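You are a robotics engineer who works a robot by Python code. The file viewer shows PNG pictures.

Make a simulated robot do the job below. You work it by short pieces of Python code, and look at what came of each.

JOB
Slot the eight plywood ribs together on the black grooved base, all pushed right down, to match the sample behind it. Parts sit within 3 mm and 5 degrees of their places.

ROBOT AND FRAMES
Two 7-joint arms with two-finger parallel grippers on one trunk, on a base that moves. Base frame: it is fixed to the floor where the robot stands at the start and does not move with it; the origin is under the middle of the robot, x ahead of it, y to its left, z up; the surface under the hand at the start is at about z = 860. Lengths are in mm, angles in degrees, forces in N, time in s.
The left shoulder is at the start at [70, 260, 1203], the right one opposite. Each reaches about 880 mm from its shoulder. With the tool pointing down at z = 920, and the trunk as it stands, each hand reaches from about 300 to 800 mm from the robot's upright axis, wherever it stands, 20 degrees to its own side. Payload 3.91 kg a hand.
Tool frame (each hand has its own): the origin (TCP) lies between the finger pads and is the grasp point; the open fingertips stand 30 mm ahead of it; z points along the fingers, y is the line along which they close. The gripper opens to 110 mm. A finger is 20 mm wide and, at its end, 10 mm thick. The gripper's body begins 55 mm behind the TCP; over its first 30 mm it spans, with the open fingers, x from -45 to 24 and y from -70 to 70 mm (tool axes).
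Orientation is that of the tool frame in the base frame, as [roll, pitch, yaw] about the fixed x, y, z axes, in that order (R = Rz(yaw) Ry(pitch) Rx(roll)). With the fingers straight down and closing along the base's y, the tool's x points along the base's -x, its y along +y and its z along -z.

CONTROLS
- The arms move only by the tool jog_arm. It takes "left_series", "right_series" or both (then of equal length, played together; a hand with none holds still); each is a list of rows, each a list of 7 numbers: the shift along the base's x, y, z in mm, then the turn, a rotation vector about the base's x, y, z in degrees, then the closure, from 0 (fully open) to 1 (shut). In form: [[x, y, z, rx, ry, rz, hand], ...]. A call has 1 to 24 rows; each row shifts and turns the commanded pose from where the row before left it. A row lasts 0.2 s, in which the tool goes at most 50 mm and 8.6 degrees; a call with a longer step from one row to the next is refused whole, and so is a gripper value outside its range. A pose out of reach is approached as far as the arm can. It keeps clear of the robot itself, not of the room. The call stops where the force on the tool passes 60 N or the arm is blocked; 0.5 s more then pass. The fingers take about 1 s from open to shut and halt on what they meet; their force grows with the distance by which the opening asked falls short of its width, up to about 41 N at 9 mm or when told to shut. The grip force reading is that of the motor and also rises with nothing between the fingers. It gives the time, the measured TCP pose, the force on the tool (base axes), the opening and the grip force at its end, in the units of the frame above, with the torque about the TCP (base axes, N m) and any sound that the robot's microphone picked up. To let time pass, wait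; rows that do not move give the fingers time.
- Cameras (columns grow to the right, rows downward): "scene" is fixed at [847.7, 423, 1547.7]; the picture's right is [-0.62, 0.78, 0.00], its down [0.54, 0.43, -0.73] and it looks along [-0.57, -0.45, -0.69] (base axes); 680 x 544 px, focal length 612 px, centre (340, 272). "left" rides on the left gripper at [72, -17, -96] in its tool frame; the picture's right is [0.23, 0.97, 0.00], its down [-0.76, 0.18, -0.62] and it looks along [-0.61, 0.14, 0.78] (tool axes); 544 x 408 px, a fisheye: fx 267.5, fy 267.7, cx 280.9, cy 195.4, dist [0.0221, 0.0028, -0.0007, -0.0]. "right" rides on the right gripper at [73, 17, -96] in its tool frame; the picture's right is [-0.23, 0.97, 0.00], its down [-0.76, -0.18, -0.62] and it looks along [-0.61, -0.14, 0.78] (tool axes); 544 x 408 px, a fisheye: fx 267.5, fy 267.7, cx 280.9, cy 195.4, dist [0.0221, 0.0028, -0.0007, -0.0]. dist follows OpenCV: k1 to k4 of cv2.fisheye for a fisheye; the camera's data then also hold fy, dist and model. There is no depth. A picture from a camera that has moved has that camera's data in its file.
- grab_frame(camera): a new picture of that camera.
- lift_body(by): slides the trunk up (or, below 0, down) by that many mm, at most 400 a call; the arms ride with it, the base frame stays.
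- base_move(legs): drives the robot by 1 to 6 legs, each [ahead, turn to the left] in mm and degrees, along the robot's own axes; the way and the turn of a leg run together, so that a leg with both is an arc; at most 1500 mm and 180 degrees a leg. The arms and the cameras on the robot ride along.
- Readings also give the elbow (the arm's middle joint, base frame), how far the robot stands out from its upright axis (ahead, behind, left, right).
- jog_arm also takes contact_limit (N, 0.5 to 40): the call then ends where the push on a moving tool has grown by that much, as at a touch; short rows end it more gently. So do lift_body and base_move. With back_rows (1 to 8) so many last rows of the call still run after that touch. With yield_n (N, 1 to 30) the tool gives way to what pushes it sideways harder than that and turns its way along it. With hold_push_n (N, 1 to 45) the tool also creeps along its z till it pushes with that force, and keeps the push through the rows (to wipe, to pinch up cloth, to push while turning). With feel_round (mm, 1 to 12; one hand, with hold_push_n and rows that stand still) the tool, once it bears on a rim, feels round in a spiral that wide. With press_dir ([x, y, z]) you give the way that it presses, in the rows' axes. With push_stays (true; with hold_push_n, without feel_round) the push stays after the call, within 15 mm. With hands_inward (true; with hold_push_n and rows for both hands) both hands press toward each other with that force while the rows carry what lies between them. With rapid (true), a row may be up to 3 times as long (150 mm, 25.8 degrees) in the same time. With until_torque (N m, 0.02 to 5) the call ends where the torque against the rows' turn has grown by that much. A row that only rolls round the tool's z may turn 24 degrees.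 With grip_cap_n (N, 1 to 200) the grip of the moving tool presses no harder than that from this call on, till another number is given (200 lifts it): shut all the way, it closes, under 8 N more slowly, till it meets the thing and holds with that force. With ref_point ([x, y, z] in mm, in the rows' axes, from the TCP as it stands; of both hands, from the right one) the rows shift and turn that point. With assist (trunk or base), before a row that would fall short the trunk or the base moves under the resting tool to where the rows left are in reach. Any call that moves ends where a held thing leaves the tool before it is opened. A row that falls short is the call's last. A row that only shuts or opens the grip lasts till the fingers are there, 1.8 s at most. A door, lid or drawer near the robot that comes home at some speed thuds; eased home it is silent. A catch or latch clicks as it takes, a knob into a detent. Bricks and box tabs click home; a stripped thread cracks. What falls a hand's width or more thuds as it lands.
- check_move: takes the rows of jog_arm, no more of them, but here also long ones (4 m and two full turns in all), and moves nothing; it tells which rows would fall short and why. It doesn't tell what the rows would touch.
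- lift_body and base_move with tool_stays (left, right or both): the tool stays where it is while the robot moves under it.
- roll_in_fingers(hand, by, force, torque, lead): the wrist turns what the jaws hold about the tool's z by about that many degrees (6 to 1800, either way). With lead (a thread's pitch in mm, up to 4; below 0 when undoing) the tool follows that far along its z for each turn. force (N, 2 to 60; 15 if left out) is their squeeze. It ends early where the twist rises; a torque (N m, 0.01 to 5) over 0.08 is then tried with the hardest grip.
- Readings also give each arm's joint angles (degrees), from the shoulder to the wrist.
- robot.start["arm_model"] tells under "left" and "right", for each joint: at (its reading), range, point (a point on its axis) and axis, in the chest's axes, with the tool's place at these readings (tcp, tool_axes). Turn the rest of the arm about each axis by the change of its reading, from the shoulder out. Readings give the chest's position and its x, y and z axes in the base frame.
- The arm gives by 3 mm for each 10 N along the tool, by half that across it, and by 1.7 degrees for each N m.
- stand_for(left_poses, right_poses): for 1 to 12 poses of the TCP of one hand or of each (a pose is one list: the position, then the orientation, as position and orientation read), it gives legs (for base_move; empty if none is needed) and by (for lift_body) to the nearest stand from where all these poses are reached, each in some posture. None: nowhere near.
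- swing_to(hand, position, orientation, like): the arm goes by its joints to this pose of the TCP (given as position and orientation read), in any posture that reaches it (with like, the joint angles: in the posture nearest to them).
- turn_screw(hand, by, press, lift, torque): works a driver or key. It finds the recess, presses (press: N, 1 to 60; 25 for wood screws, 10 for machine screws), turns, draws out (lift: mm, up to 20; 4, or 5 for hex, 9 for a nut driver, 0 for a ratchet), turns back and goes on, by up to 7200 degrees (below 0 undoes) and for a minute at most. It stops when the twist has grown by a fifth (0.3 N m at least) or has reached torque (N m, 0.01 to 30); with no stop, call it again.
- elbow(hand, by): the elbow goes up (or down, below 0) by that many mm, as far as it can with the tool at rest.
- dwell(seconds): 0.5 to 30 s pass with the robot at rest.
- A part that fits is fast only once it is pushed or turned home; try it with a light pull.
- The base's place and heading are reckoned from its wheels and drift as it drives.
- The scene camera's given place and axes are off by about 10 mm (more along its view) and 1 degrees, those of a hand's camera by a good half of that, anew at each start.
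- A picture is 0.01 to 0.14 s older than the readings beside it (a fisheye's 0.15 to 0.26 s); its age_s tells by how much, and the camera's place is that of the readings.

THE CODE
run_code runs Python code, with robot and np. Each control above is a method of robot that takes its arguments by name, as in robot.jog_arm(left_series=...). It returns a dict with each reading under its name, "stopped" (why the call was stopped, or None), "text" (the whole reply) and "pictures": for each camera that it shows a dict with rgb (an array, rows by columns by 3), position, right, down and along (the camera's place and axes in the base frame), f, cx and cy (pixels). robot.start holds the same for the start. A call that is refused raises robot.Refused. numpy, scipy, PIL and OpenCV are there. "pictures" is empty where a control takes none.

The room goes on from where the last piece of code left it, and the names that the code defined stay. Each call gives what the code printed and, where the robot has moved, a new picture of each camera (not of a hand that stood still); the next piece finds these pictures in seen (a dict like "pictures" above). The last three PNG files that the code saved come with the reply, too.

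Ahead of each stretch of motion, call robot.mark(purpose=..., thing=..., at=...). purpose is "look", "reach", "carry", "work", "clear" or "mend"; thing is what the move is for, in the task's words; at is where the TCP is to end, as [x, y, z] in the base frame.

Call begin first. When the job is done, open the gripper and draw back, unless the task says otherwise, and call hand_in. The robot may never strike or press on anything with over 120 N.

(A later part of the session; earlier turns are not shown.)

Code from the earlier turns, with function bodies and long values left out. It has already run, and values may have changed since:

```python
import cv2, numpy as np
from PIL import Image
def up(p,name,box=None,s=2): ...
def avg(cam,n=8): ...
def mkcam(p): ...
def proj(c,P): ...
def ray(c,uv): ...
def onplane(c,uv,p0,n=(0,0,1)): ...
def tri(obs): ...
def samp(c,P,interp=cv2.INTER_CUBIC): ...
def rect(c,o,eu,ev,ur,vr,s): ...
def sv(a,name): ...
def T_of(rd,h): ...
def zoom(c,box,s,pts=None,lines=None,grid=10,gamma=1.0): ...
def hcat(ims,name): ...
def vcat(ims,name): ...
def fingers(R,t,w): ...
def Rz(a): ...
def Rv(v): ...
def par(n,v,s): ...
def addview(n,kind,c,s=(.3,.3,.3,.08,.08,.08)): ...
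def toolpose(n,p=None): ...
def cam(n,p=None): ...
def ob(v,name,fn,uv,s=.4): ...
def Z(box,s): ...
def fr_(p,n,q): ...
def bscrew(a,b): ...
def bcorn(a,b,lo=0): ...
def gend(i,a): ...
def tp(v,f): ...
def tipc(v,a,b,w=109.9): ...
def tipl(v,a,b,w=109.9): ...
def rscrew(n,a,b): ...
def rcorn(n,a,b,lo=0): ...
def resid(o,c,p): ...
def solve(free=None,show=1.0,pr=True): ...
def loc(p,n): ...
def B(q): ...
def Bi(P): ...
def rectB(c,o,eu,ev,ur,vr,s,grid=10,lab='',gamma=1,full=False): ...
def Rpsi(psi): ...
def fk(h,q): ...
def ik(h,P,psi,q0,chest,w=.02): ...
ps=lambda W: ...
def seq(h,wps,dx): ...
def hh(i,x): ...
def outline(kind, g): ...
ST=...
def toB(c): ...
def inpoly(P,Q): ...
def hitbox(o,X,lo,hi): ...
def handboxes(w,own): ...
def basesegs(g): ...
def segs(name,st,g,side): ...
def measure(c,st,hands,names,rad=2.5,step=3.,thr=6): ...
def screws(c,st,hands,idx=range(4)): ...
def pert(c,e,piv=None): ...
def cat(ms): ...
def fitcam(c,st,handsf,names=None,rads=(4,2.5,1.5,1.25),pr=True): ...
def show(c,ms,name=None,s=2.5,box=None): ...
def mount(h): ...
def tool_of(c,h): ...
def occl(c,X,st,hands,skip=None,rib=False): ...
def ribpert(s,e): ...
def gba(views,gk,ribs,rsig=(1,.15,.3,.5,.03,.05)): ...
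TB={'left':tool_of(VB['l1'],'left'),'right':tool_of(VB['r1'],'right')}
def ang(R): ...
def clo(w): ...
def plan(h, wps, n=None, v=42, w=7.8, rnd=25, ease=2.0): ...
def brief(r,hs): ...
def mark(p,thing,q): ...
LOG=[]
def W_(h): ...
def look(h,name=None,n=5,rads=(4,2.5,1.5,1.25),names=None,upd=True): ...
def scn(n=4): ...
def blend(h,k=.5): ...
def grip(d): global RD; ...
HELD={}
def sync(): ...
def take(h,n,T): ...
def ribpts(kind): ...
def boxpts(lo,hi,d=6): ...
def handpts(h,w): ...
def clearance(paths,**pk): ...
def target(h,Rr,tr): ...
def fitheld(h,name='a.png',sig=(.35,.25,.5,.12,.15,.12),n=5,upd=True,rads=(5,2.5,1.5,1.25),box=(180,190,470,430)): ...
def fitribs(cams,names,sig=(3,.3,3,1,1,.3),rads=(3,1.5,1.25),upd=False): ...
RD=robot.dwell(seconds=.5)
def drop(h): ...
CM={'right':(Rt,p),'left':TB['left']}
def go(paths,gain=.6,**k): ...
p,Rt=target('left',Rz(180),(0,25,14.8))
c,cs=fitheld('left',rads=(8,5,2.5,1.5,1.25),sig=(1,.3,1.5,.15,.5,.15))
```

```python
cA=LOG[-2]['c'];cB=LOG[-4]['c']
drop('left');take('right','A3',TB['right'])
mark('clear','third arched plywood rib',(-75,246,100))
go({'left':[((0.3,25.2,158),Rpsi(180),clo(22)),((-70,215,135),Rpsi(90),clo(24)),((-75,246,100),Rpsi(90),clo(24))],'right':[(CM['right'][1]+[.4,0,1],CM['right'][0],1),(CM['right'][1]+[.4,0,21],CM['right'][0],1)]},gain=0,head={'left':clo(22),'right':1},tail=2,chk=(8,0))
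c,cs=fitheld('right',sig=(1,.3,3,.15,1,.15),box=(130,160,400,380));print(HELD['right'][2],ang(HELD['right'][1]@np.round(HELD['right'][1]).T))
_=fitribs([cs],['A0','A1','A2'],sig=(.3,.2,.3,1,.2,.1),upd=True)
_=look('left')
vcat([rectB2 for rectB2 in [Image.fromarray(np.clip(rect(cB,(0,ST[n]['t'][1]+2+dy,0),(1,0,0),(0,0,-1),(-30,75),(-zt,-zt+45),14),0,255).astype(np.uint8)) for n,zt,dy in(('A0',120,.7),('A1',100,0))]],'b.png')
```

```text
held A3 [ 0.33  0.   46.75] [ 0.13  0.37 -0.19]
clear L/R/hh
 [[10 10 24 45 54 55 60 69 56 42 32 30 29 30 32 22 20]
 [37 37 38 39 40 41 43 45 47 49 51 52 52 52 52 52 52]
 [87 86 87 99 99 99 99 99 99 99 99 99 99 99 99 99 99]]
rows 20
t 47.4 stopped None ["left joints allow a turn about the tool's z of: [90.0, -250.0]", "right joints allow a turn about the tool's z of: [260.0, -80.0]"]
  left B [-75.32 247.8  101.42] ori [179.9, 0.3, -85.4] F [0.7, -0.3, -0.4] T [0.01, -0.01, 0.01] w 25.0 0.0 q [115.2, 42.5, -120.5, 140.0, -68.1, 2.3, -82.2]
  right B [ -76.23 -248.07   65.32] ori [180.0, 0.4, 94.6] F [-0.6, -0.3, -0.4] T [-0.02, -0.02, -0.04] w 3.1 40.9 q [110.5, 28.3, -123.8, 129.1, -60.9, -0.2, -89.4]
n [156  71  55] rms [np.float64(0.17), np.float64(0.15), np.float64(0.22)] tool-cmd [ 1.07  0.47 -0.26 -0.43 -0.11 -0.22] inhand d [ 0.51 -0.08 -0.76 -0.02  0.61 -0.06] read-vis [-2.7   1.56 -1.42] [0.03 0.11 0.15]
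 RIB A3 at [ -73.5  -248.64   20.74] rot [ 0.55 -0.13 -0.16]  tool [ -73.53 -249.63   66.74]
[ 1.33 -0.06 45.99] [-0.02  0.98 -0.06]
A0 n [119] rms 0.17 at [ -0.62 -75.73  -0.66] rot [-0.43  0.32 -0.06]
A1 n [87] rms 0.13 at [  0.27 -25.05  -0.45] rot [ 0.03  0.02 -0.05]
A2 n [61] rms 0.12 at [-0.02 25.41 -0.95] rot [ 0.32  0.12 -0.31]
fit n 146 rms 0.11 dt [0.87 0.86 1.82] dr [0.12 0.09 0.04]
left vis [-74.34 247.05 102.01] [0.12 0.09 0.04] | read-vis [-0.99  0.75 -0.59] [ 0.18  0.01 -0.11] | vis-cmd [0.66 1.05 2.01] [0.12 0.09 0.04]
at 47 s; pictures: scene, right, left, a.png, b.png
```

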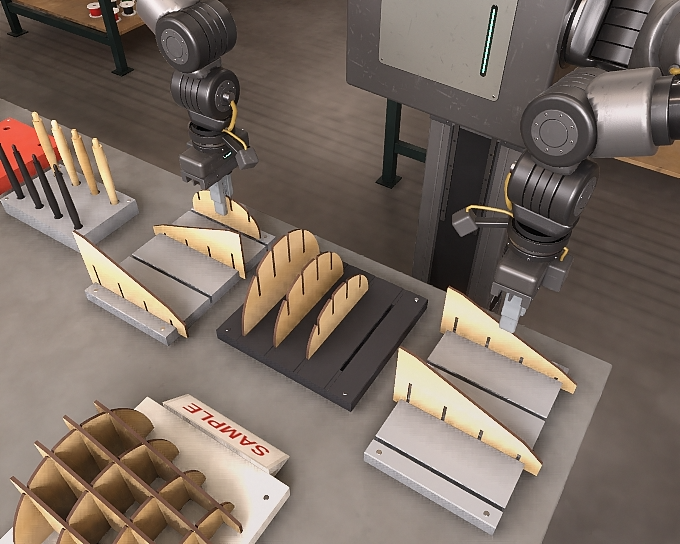

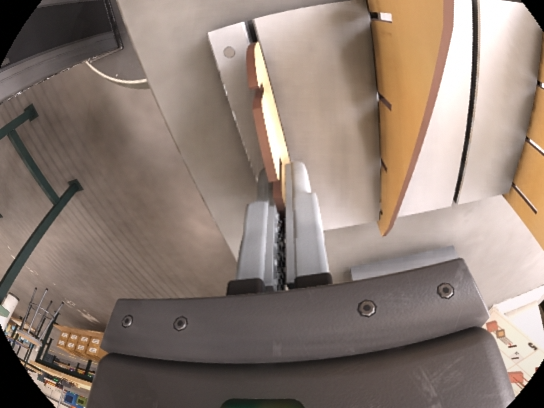

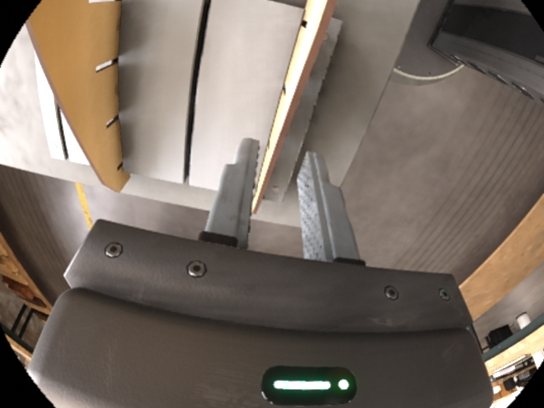

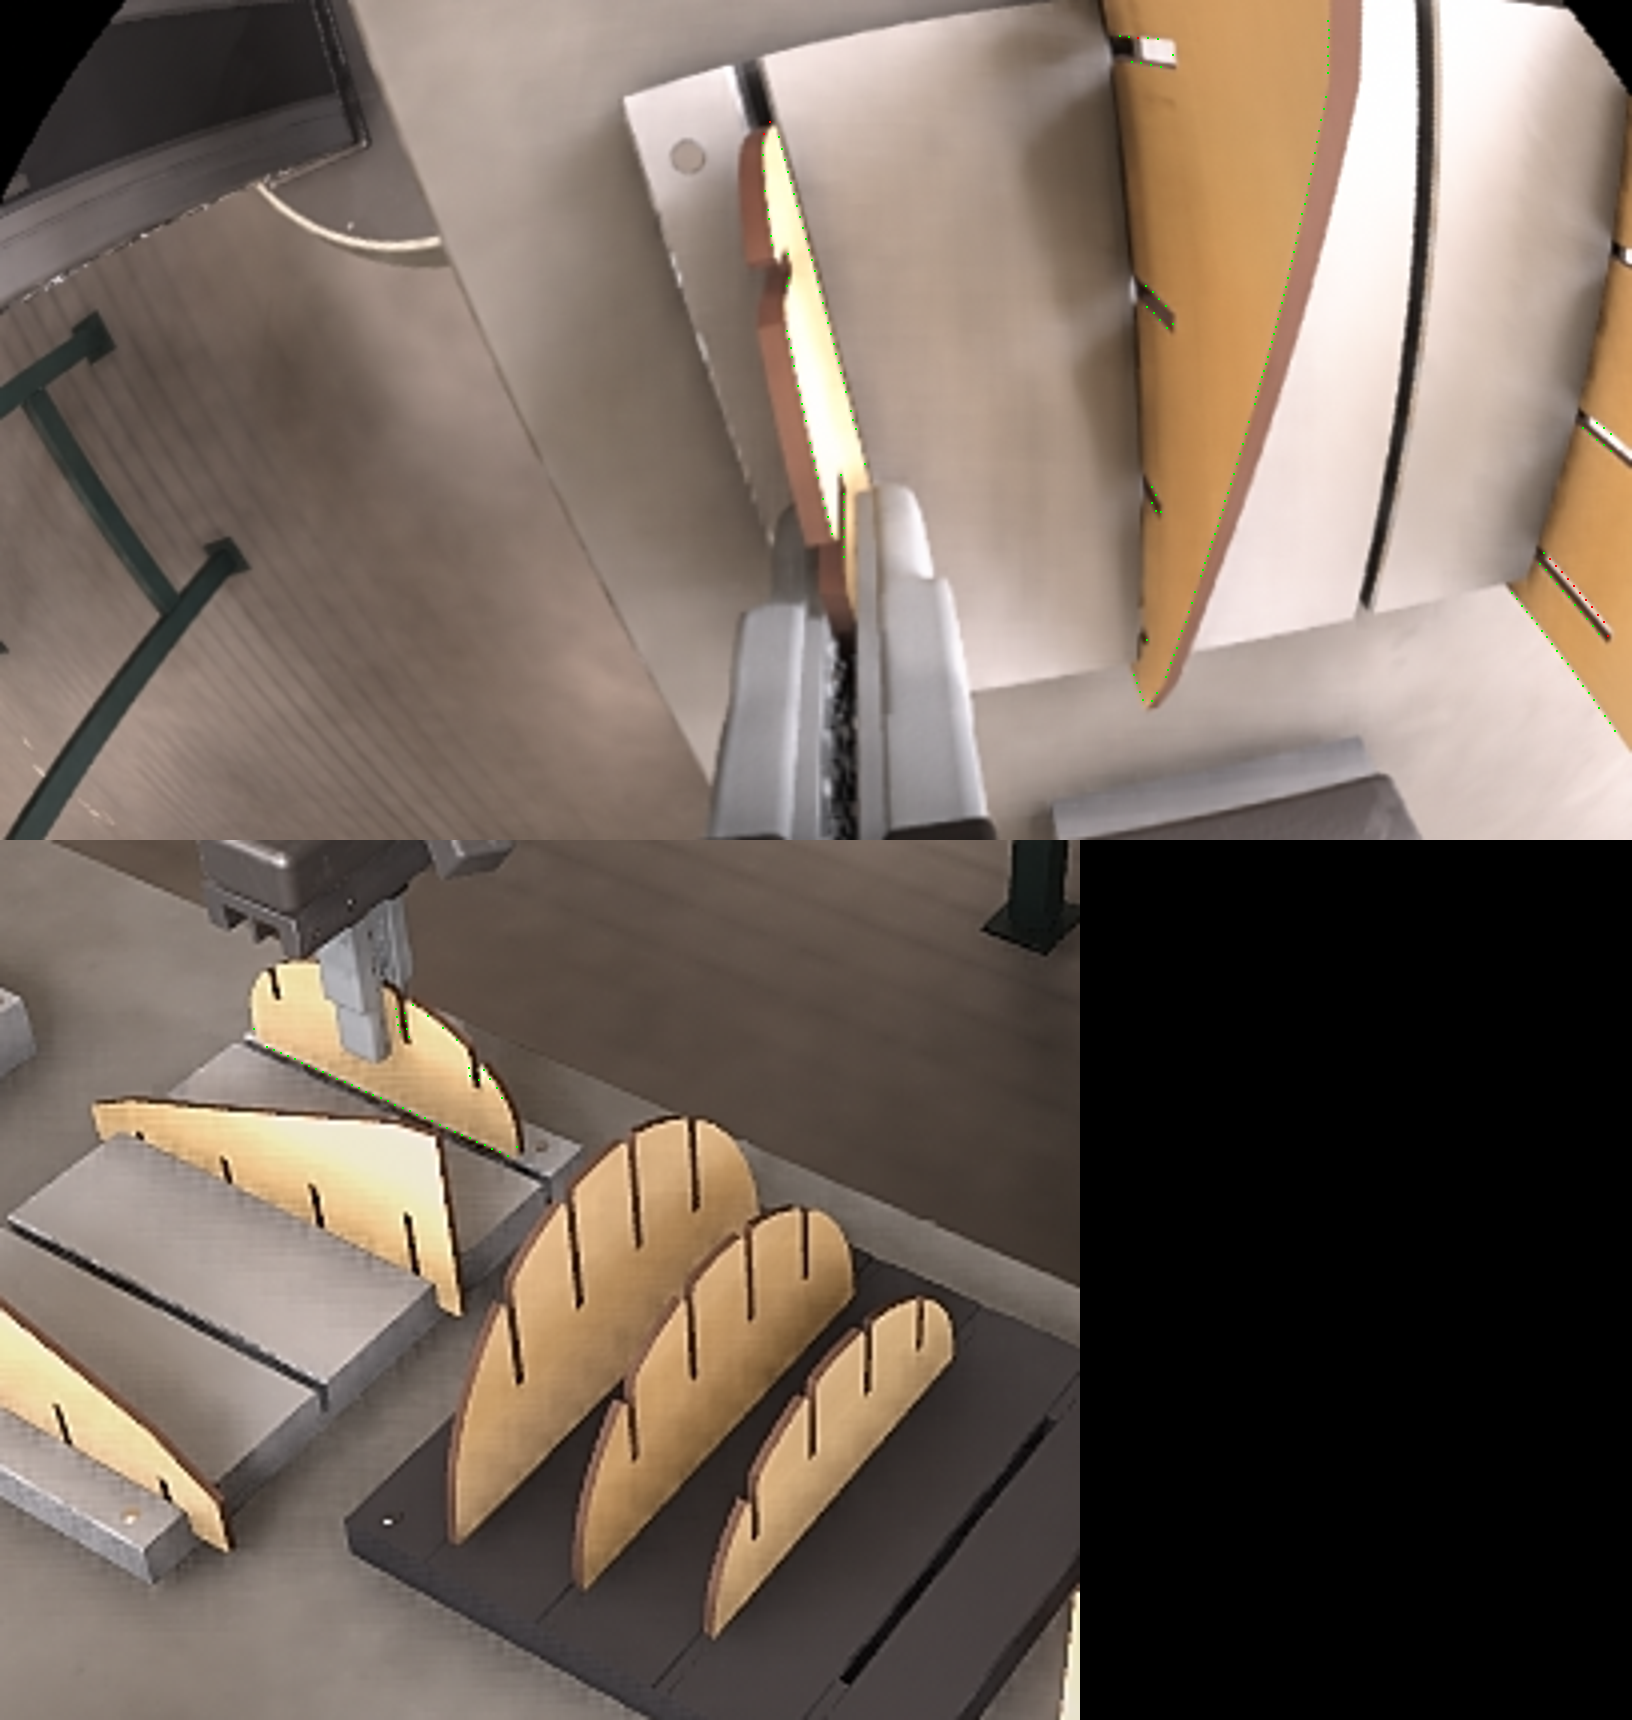

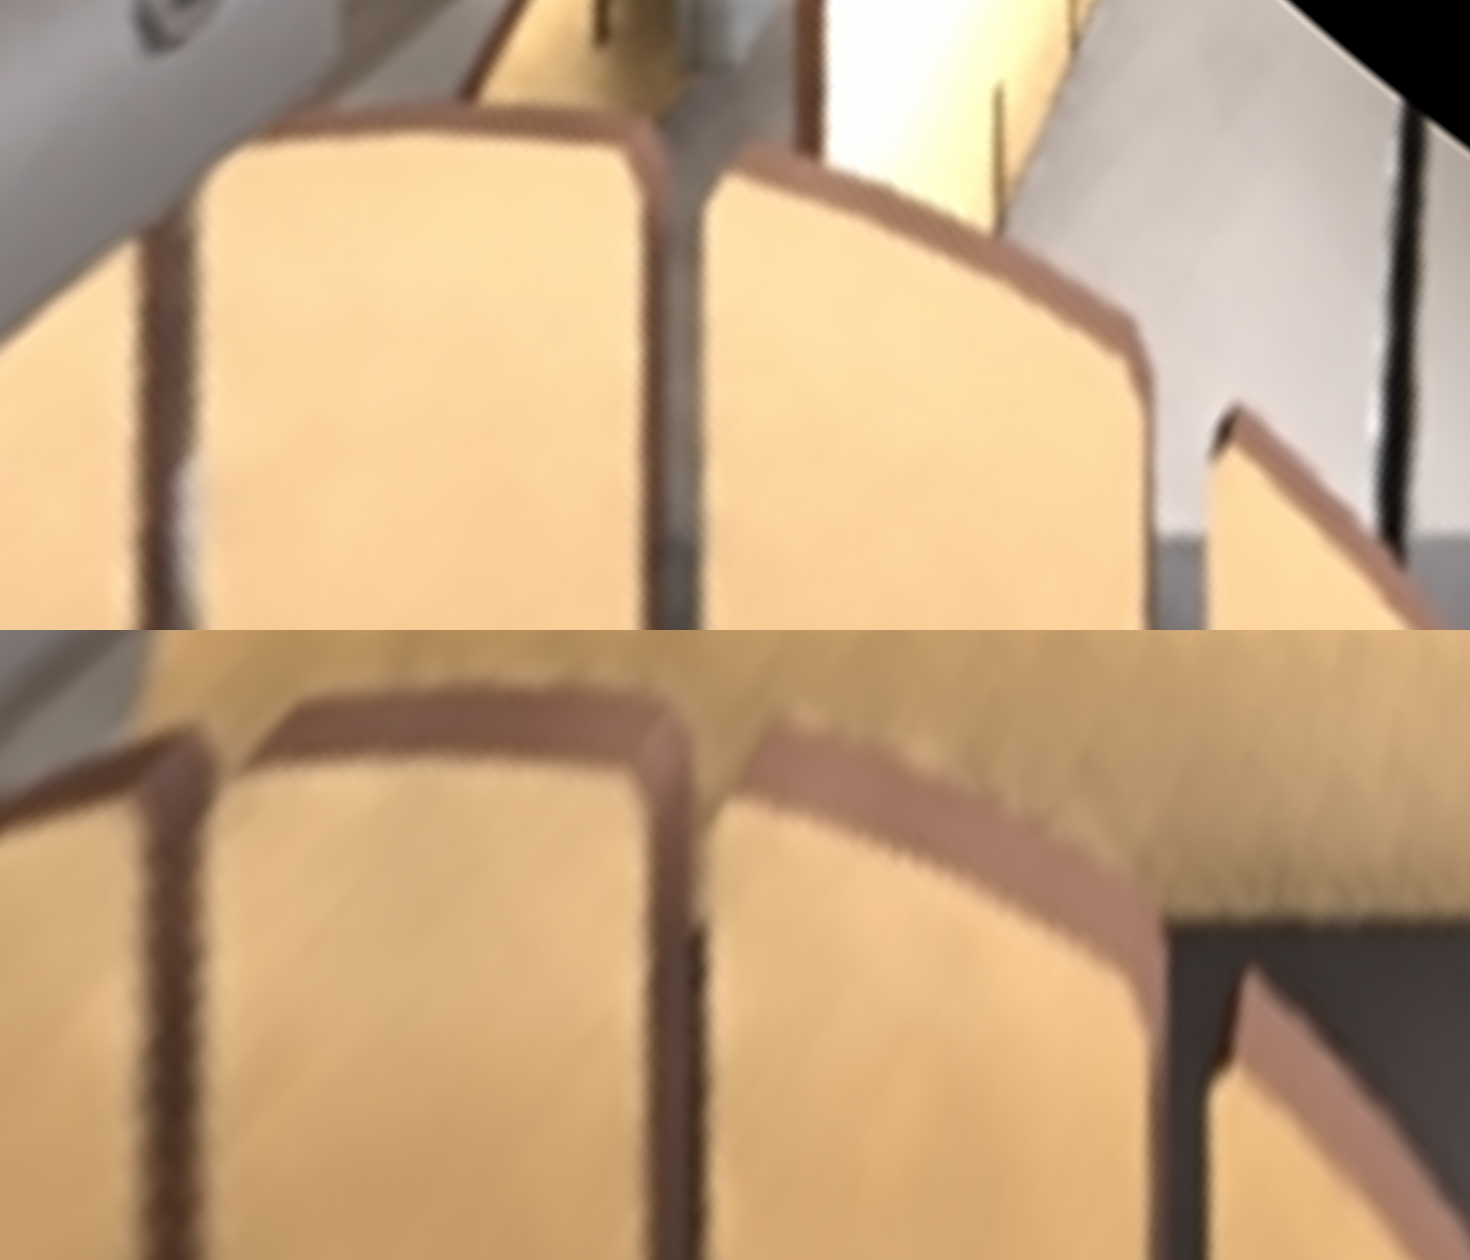

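```python
p,Rt=target('right',np.eye(3),(0,75,19))
pr=[(CM['right'][1]+[0,0,125],CM['right'][0],1),((-15,-20,192),Rpsi(-155),1),((p[0],p[1],160),Rt,1),(p,Rt,1)]
for pl in((-75,246,41),(-75,246,100),(-75,270,90),(-75,285,85)):
    print(pl);clearance({'right':pr[:-1]+[(p-[0,0,20],Rt,1)],'left':[(pl,Rpsi(90),clo(24))]},v=46,w=8.2,rnd=35)
```

```text
(-75, 246, 41)
clear L/R/hh
 [[21 20 19 17 15 13 11 11 11 11 11 11 11 11 11 12 11 11]
 [52 58 65 73 71 46 27 23 24 25 32 40 46 45 45 35 31 29]
 [99 99 99 99 99 99 99 99 99 99 99 87 64 41 13  2  2  2]]
(-75, 246, 100)
clear L/R/hh
 [[21 21 21 21 21 21 21 20 20 20 20 20 20 20 20 20 20 20]
 [52 58 65 73 71 46 27 23 24 25 32 40 46 45 45 35 31 29]
 [99 99 99 99 99 99 99 99 99 99 96 70 44 14  0  2  2 10]]
(-75, 270, 90)
clear L/R/hh
 [[21 21 21 21 21 21 20 20 20 20 20 20 20 20 20 20 20 20]
 [52 58 65 73 71 46 27 23 24 25 32 40 46 45 45 35 31 29]
 [99 99 99 99 99 99 99 99 99 99 99 88 64 35 15 15 15 16]]
(-75, 285, 85)
clear L/R/hh
 [[21 21 21 21 21 20 20 20 21 21 20 20 20 20 20 20 20 19]
 [52 58 65 73 71 46 27 23 24 25 32 40 46 45 45 35 31 29]
 [99 99 99 99 99 99 99 99 99 99 99 99 76 49 30 30 30 31]]
at 47 s; pictures: none, as the robot has not moved
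```

```python
mark('carry','smallest arched plywood rib',p);blend('left')
go({'right':pr,'left':[((-75,285,85),Rpsi(90),clo(24))]},gain=.5,tail=2,v=46,w=8.2,rnd=35)
c,cs=fitheld('right',sig=(.5,.3,1,.15,.5,.15));print(HELD['right'][2],ang(HELD['right'][1]@np.round(HELD['right'][1]).T))
```

```text
rows 20
t 51.7 stopped None ["left joints allow a turn about the tool's z of: [80.0, -260.0]", "right joints allow a turn about the tool's z of: [170.0, -70.0]"]
  right B [-4.2  74.53 63.82] ori [179.8, 0.7, 4.9] F [-0.5, -0.2, 0.0] T [0.03, -0.03, 0.0] w 3.1 41.1 q [103.9, -19.9, -114.1, 78.2, -64.3, 19.4, 4.4]
  left B [-75.91 284.87  83.92] ori [-179.8, -0.2, -85.5] F [0.3, 0.2, -0.4] T [0.05, 0.01, 0.0] w 25.0 0.0 q [113.5, 49.8, -122.8, 139.2, -69.2, -1.0, -90.3]
n [506  83  42] rms [np.float64(0.26), np.float64(0.1), np.float64(0.16)] tool-cmd [-1.31 -0.58  0.31 -0.21 -0.18  0.24] inhand d [-0.12  0.05  0.21  0.01 -0.2  -0.07] read-vis [-2.34  0.19 -1.49] [-0.01 -0.1   0.05]
 RIB A3 at [-1.45 74.22 19.11] rot [-0.2   0.02  0.32]  tool [-1.86 74.34 65.31]
[ 1.05 -0.02 46.2 ] [-0.01  0.78 -0.14]
at 52 s; pictures: scene, right, left, a.png
```

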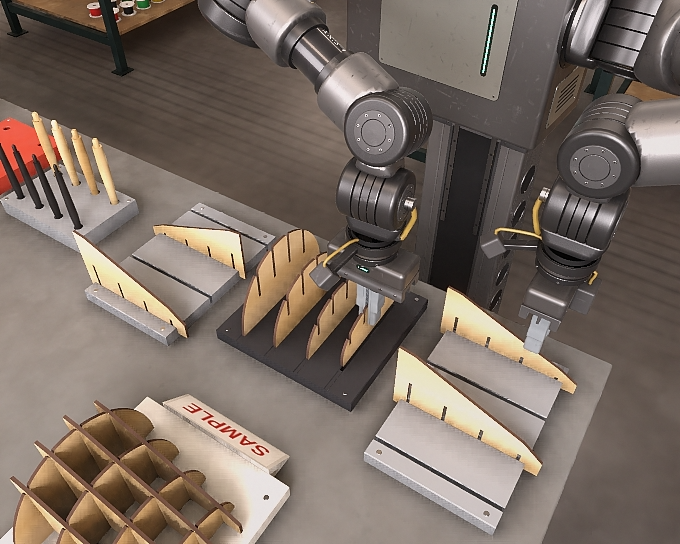

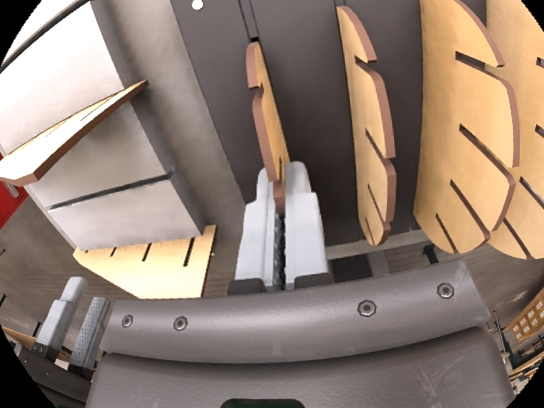

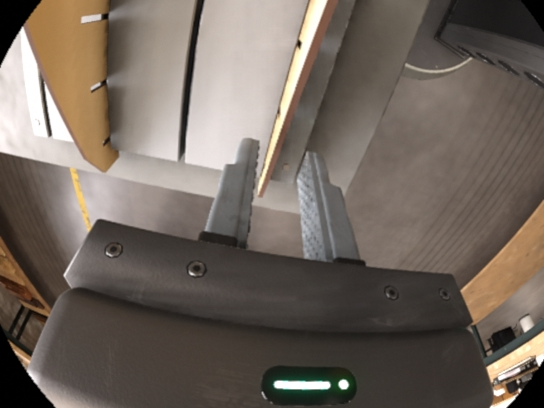

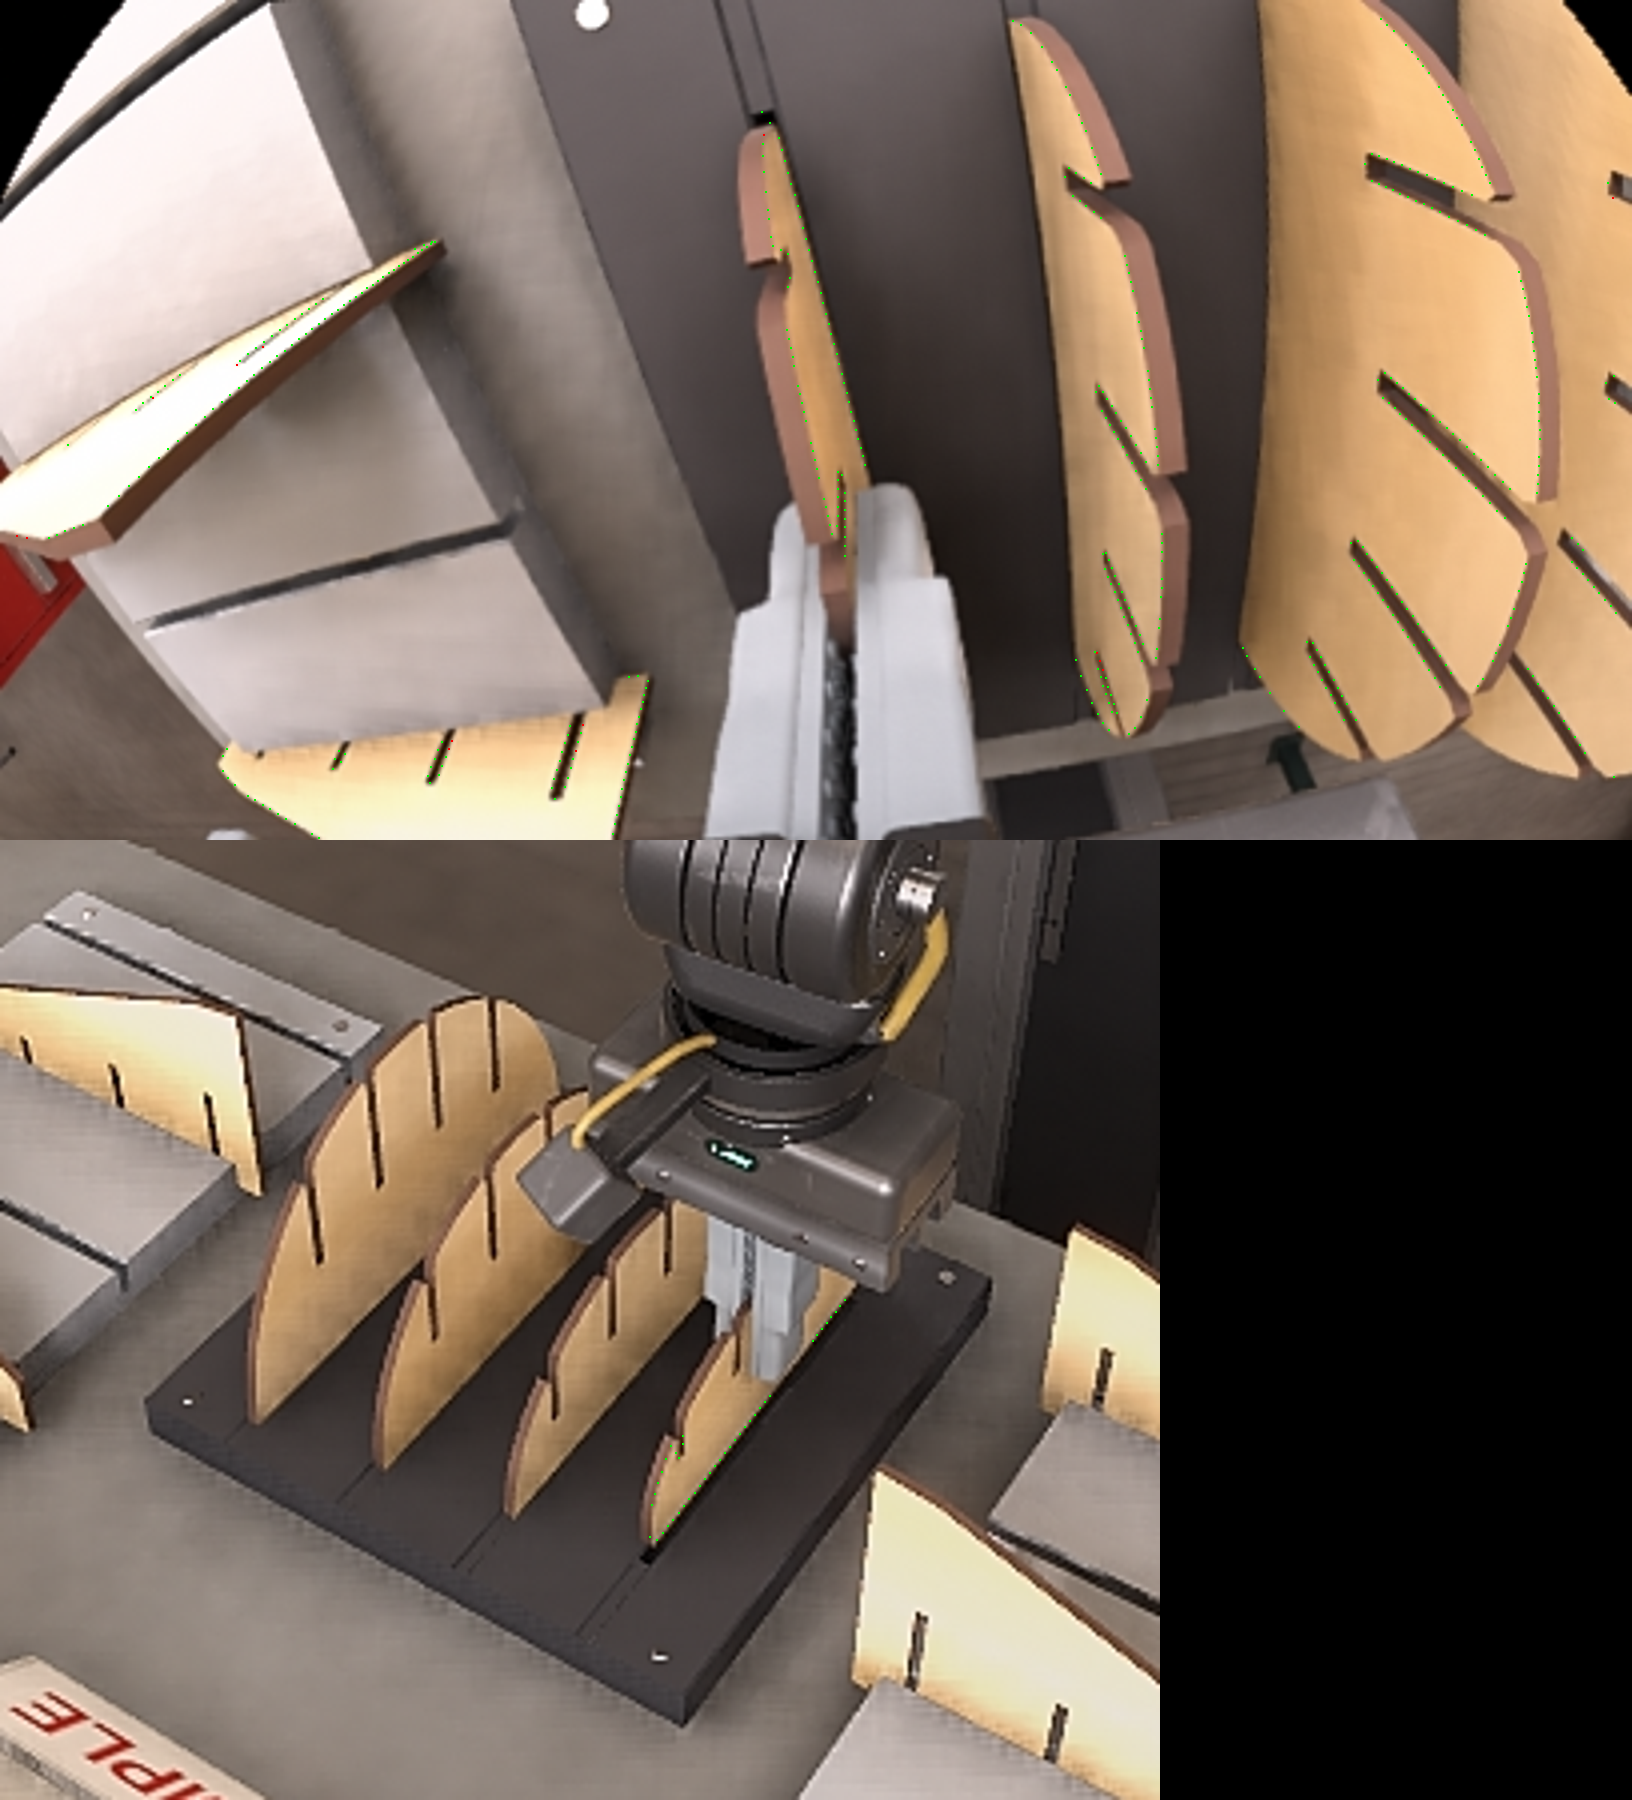

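```python
p,Rt=target('right',np.eye(3),(0,75.1,15))
mark('work','smallest arched plywood rib',p-[0,0,15])
go({'right':[(p,Rt,1),(p-[0,0,22],Rt,1)]},gain=.6,tail=2,v=4,rnd=.3,kw=dict(contact_limit=18))
def fromread(h):
    TB[h]=(TB[h][0],np.array([*TB[h][1][:2],Bi(RD[h+'_position'])[2]+.7]))
fromread('right')
c,cs=fitheld('right',rads=(6,4,2.5,1.5,1.25),sig=(1,.3,1.5,.15,.5,.15))
```

```text
rows 11
t 54.3 stopped stopped in row 10 (right hand): the force on the tool changed by as much as was asked; the commanded pose now lies on the row's line, as far along as the tool got ["right joints allow a turn about the tool's z of: [170.0, -180.0]", "stopped in row 10 (right hand): the force on the tool changed by as much as was asked; the commanded pose now lies on the row's line, as far along as the tool got"]
  right B [-2.01 75.66 46.42] ori [-179.9, 0.6, 4.5] F [-1.0, 0.5, 0.2] T [-0.02, -0.03, 0.0] w 3.1 41.9 q [101.7, -20.3, -115.4, 76.9, -63.4, 17.6, 4.1]
n [452  29   9] rms [np.float64(0.24), np.float64(0.13), np.float64(0.16)] tool-cmd [ 0.45  0.08 -1.02 -0.02 -0.24 -0.07] inhand d [-0.3  -0.05  0.44  0.   -0.07 -0.01] read-vis [-2.03  0.51  0.32] [0.11 0.05 0.03]
 RIB A3 at [ 0.27 75.22 -0.55] rot [-0.02 -0.16 -0.06]  tool [ 0.03 75.15 46.1 ]
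at 54 s; pictures: scene, right, a.png
```

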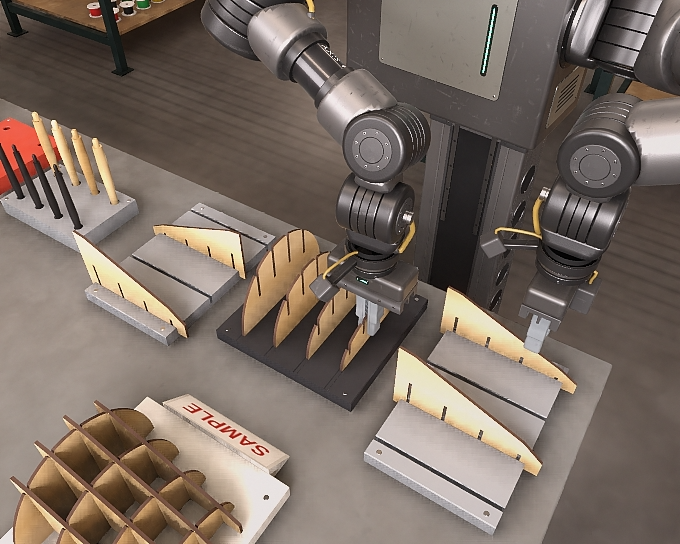

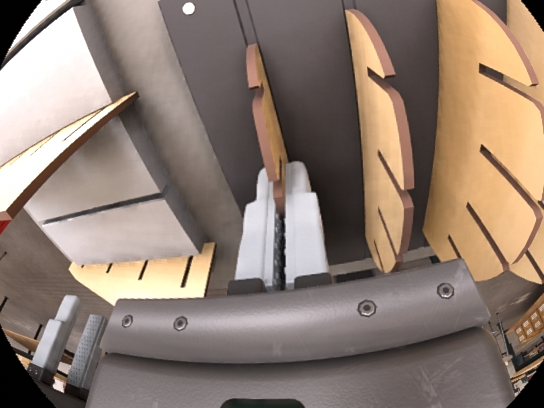

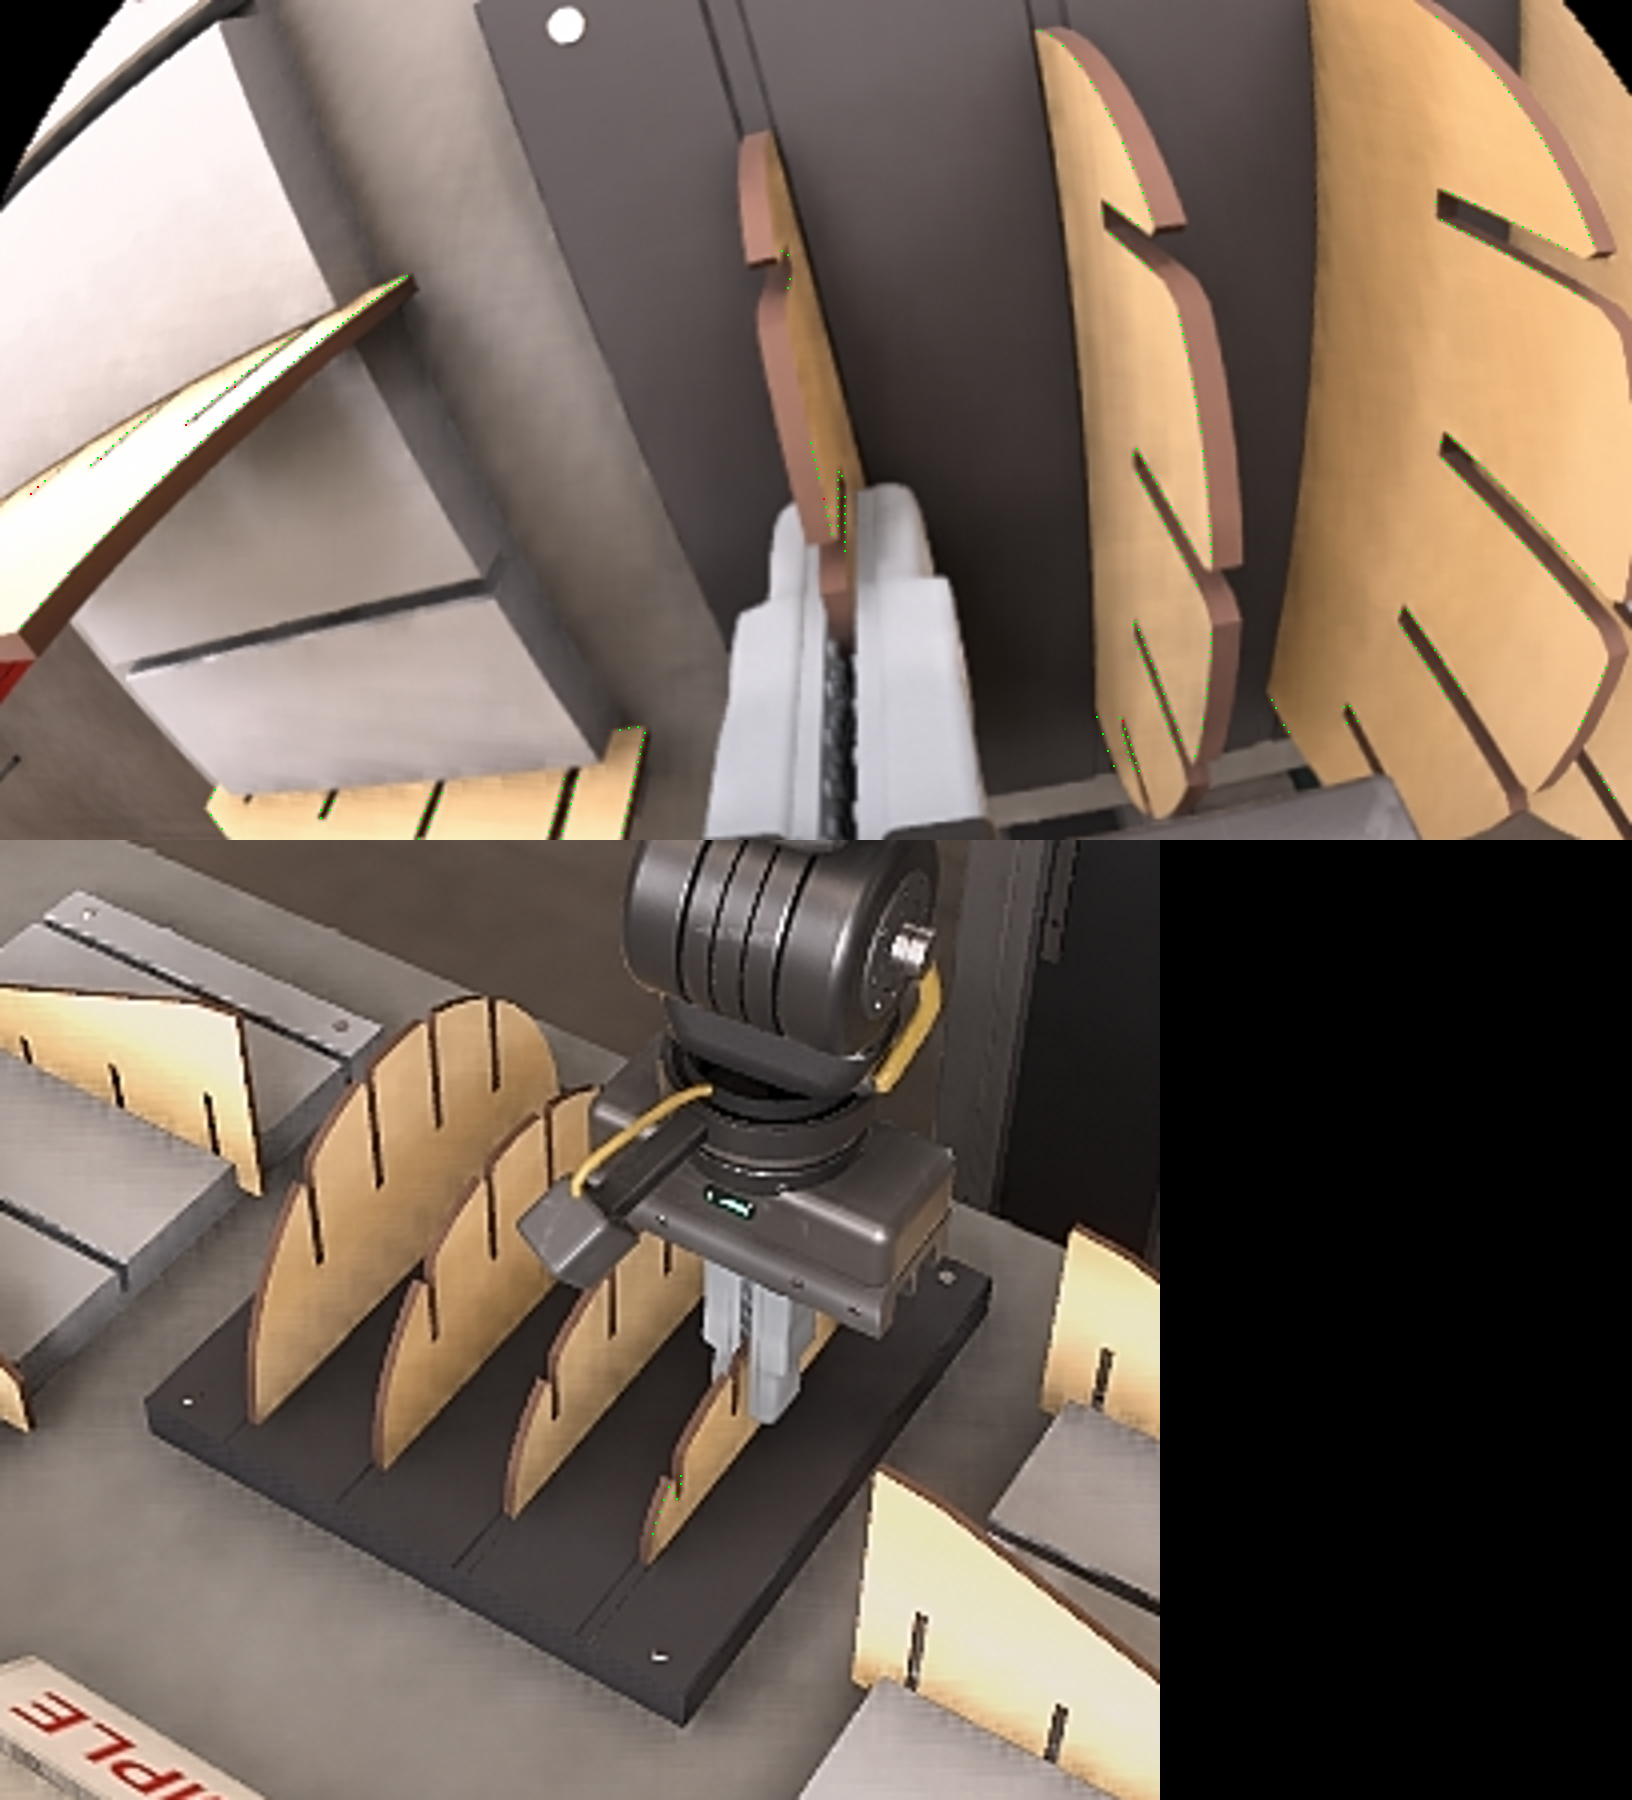

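```python
drop('right');CM['right']=(CM['right'][0],np.array([*CM['right'][1][:2],TB['right'][1][2]]))
_=look('left');blend('left')
mark('clear','smallest arched plywood rib',(135,-254,116))
go({'right':[((0,75.1,130),Rpsi(-180),clo(22)),((30,-40,172),Rpsi(-150),clo(24)),((130,-235,150),Rpsi(-90),clo(24)),((135,-254,116),Rpsi(-90),clo(24))],'left':[((-75,246,41),Rpsi(90),clo(18))]},gain={'right':0,'left':.6},head={'right':clo(22)},tail=2,chk=(6,0))
cs=scn();_=fitribs([cs],['A0','A1','A2','A3'],sig=(.3,.2,.3,1,.2,.1),upd=True)
_=look('left','a.png');_=look('right','b.png')
```

```text
fit n 137 rms 0.14 dt [ 0.29 -0.75 -0.3 ] dr [-0.12 -0.02 -0.03]
left vis [-74.63 284.06  84.54] [-0.12 -0.02 -0.03] | read-vis [-1.57  0.93 -0.31] [-0.08 -0.18 -0.14] | vis-cmd [ 0.37 -0.94 -0.46] [-0.12 -0.02 -0.03]
clear L/R/hh
 [[19 18 17 15 13 11 10 10 10  9  9  9  9  9  9  9  8]
 [10 10 26 34 36 36 35 35 30 35 47 68 75 64 52 27 19]
 [30 29 31 46 73 99 99 99 99 99 99 99 99 99 99 99 99]]
rows 20
t 58.6 stopped None ["left joints allow a turn about the tool's z of: [80.0, -250.0]", "right joints allow a turn about the tool's z of: [300.0, -60.0]"]
  right B [ 134.   -253.82  114.92] ori [-179.8, -0.3, 94.4] F [-0.2, 0.4, -0.8] T [-0.04, 0.0, 0.01] w 21.9 0.0 q [109.6, 14.6, -126.3, 74.9, -64.2, 26.5, -124.4]
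  left B [-76.3  245.68  39.82] ori [-179.9, -0.2, -85.4] F [-0.1, 0.1, -1.1] T [-0.01, 0.0, 0.01] w 18.9 0.1 q [104.5, 41.8, -122.4, 136.6, -66.3, -8.6, -85.3]
A0 n [118] rms 0.17 at [ -0.62 -75.73  -0.68] rot [-0.41  0.31 -0.06]
A1 n [89] rms 0.14 at [  0.24 -25.05  -0.43] rot [ 0.04  0.01 -0.05]
A2 n [61] rms 0.12 at [-0.03 25.4  -0.94] rot [ 0.32  0.11 -0.29]
A3 n [37] rms 0.11 at [ 0.25 75.24 -0.55] rot [-0.07 -0.16 -0.05]
fit n 131 rms 0.12 dt [ 0.02 -0.69 -0.75] dr [-0.06 -0.04 -0.02]
left vis [-74.88 245.22  40.16] [-0.06 -0.04 -0.02] | read-vis [-1.42  0.46 -0.34] [-0.14 -0.06 -0.06] | vis-cmd [ 0.12 -0.78 -0.84] [-0.06 -0.04 -0.02]
fit n 186 rms 0.17 dt [ 2.85 -0.83  0.56] dr [ 0.45  0.19 -0.17]
right vis [ 137.29 -254.05  115.97] [ 0.45  0.19 -0.17] | read-vis [-3.28  0.23 -1.05] [-0.15  0.01 -0.1 ] | vis-cmd [ 2.29 -0.05 -0.03] [ 0.45  0.19 -0.17]
at 59 s; pictures: scene, right, left, a.png, b.png
```

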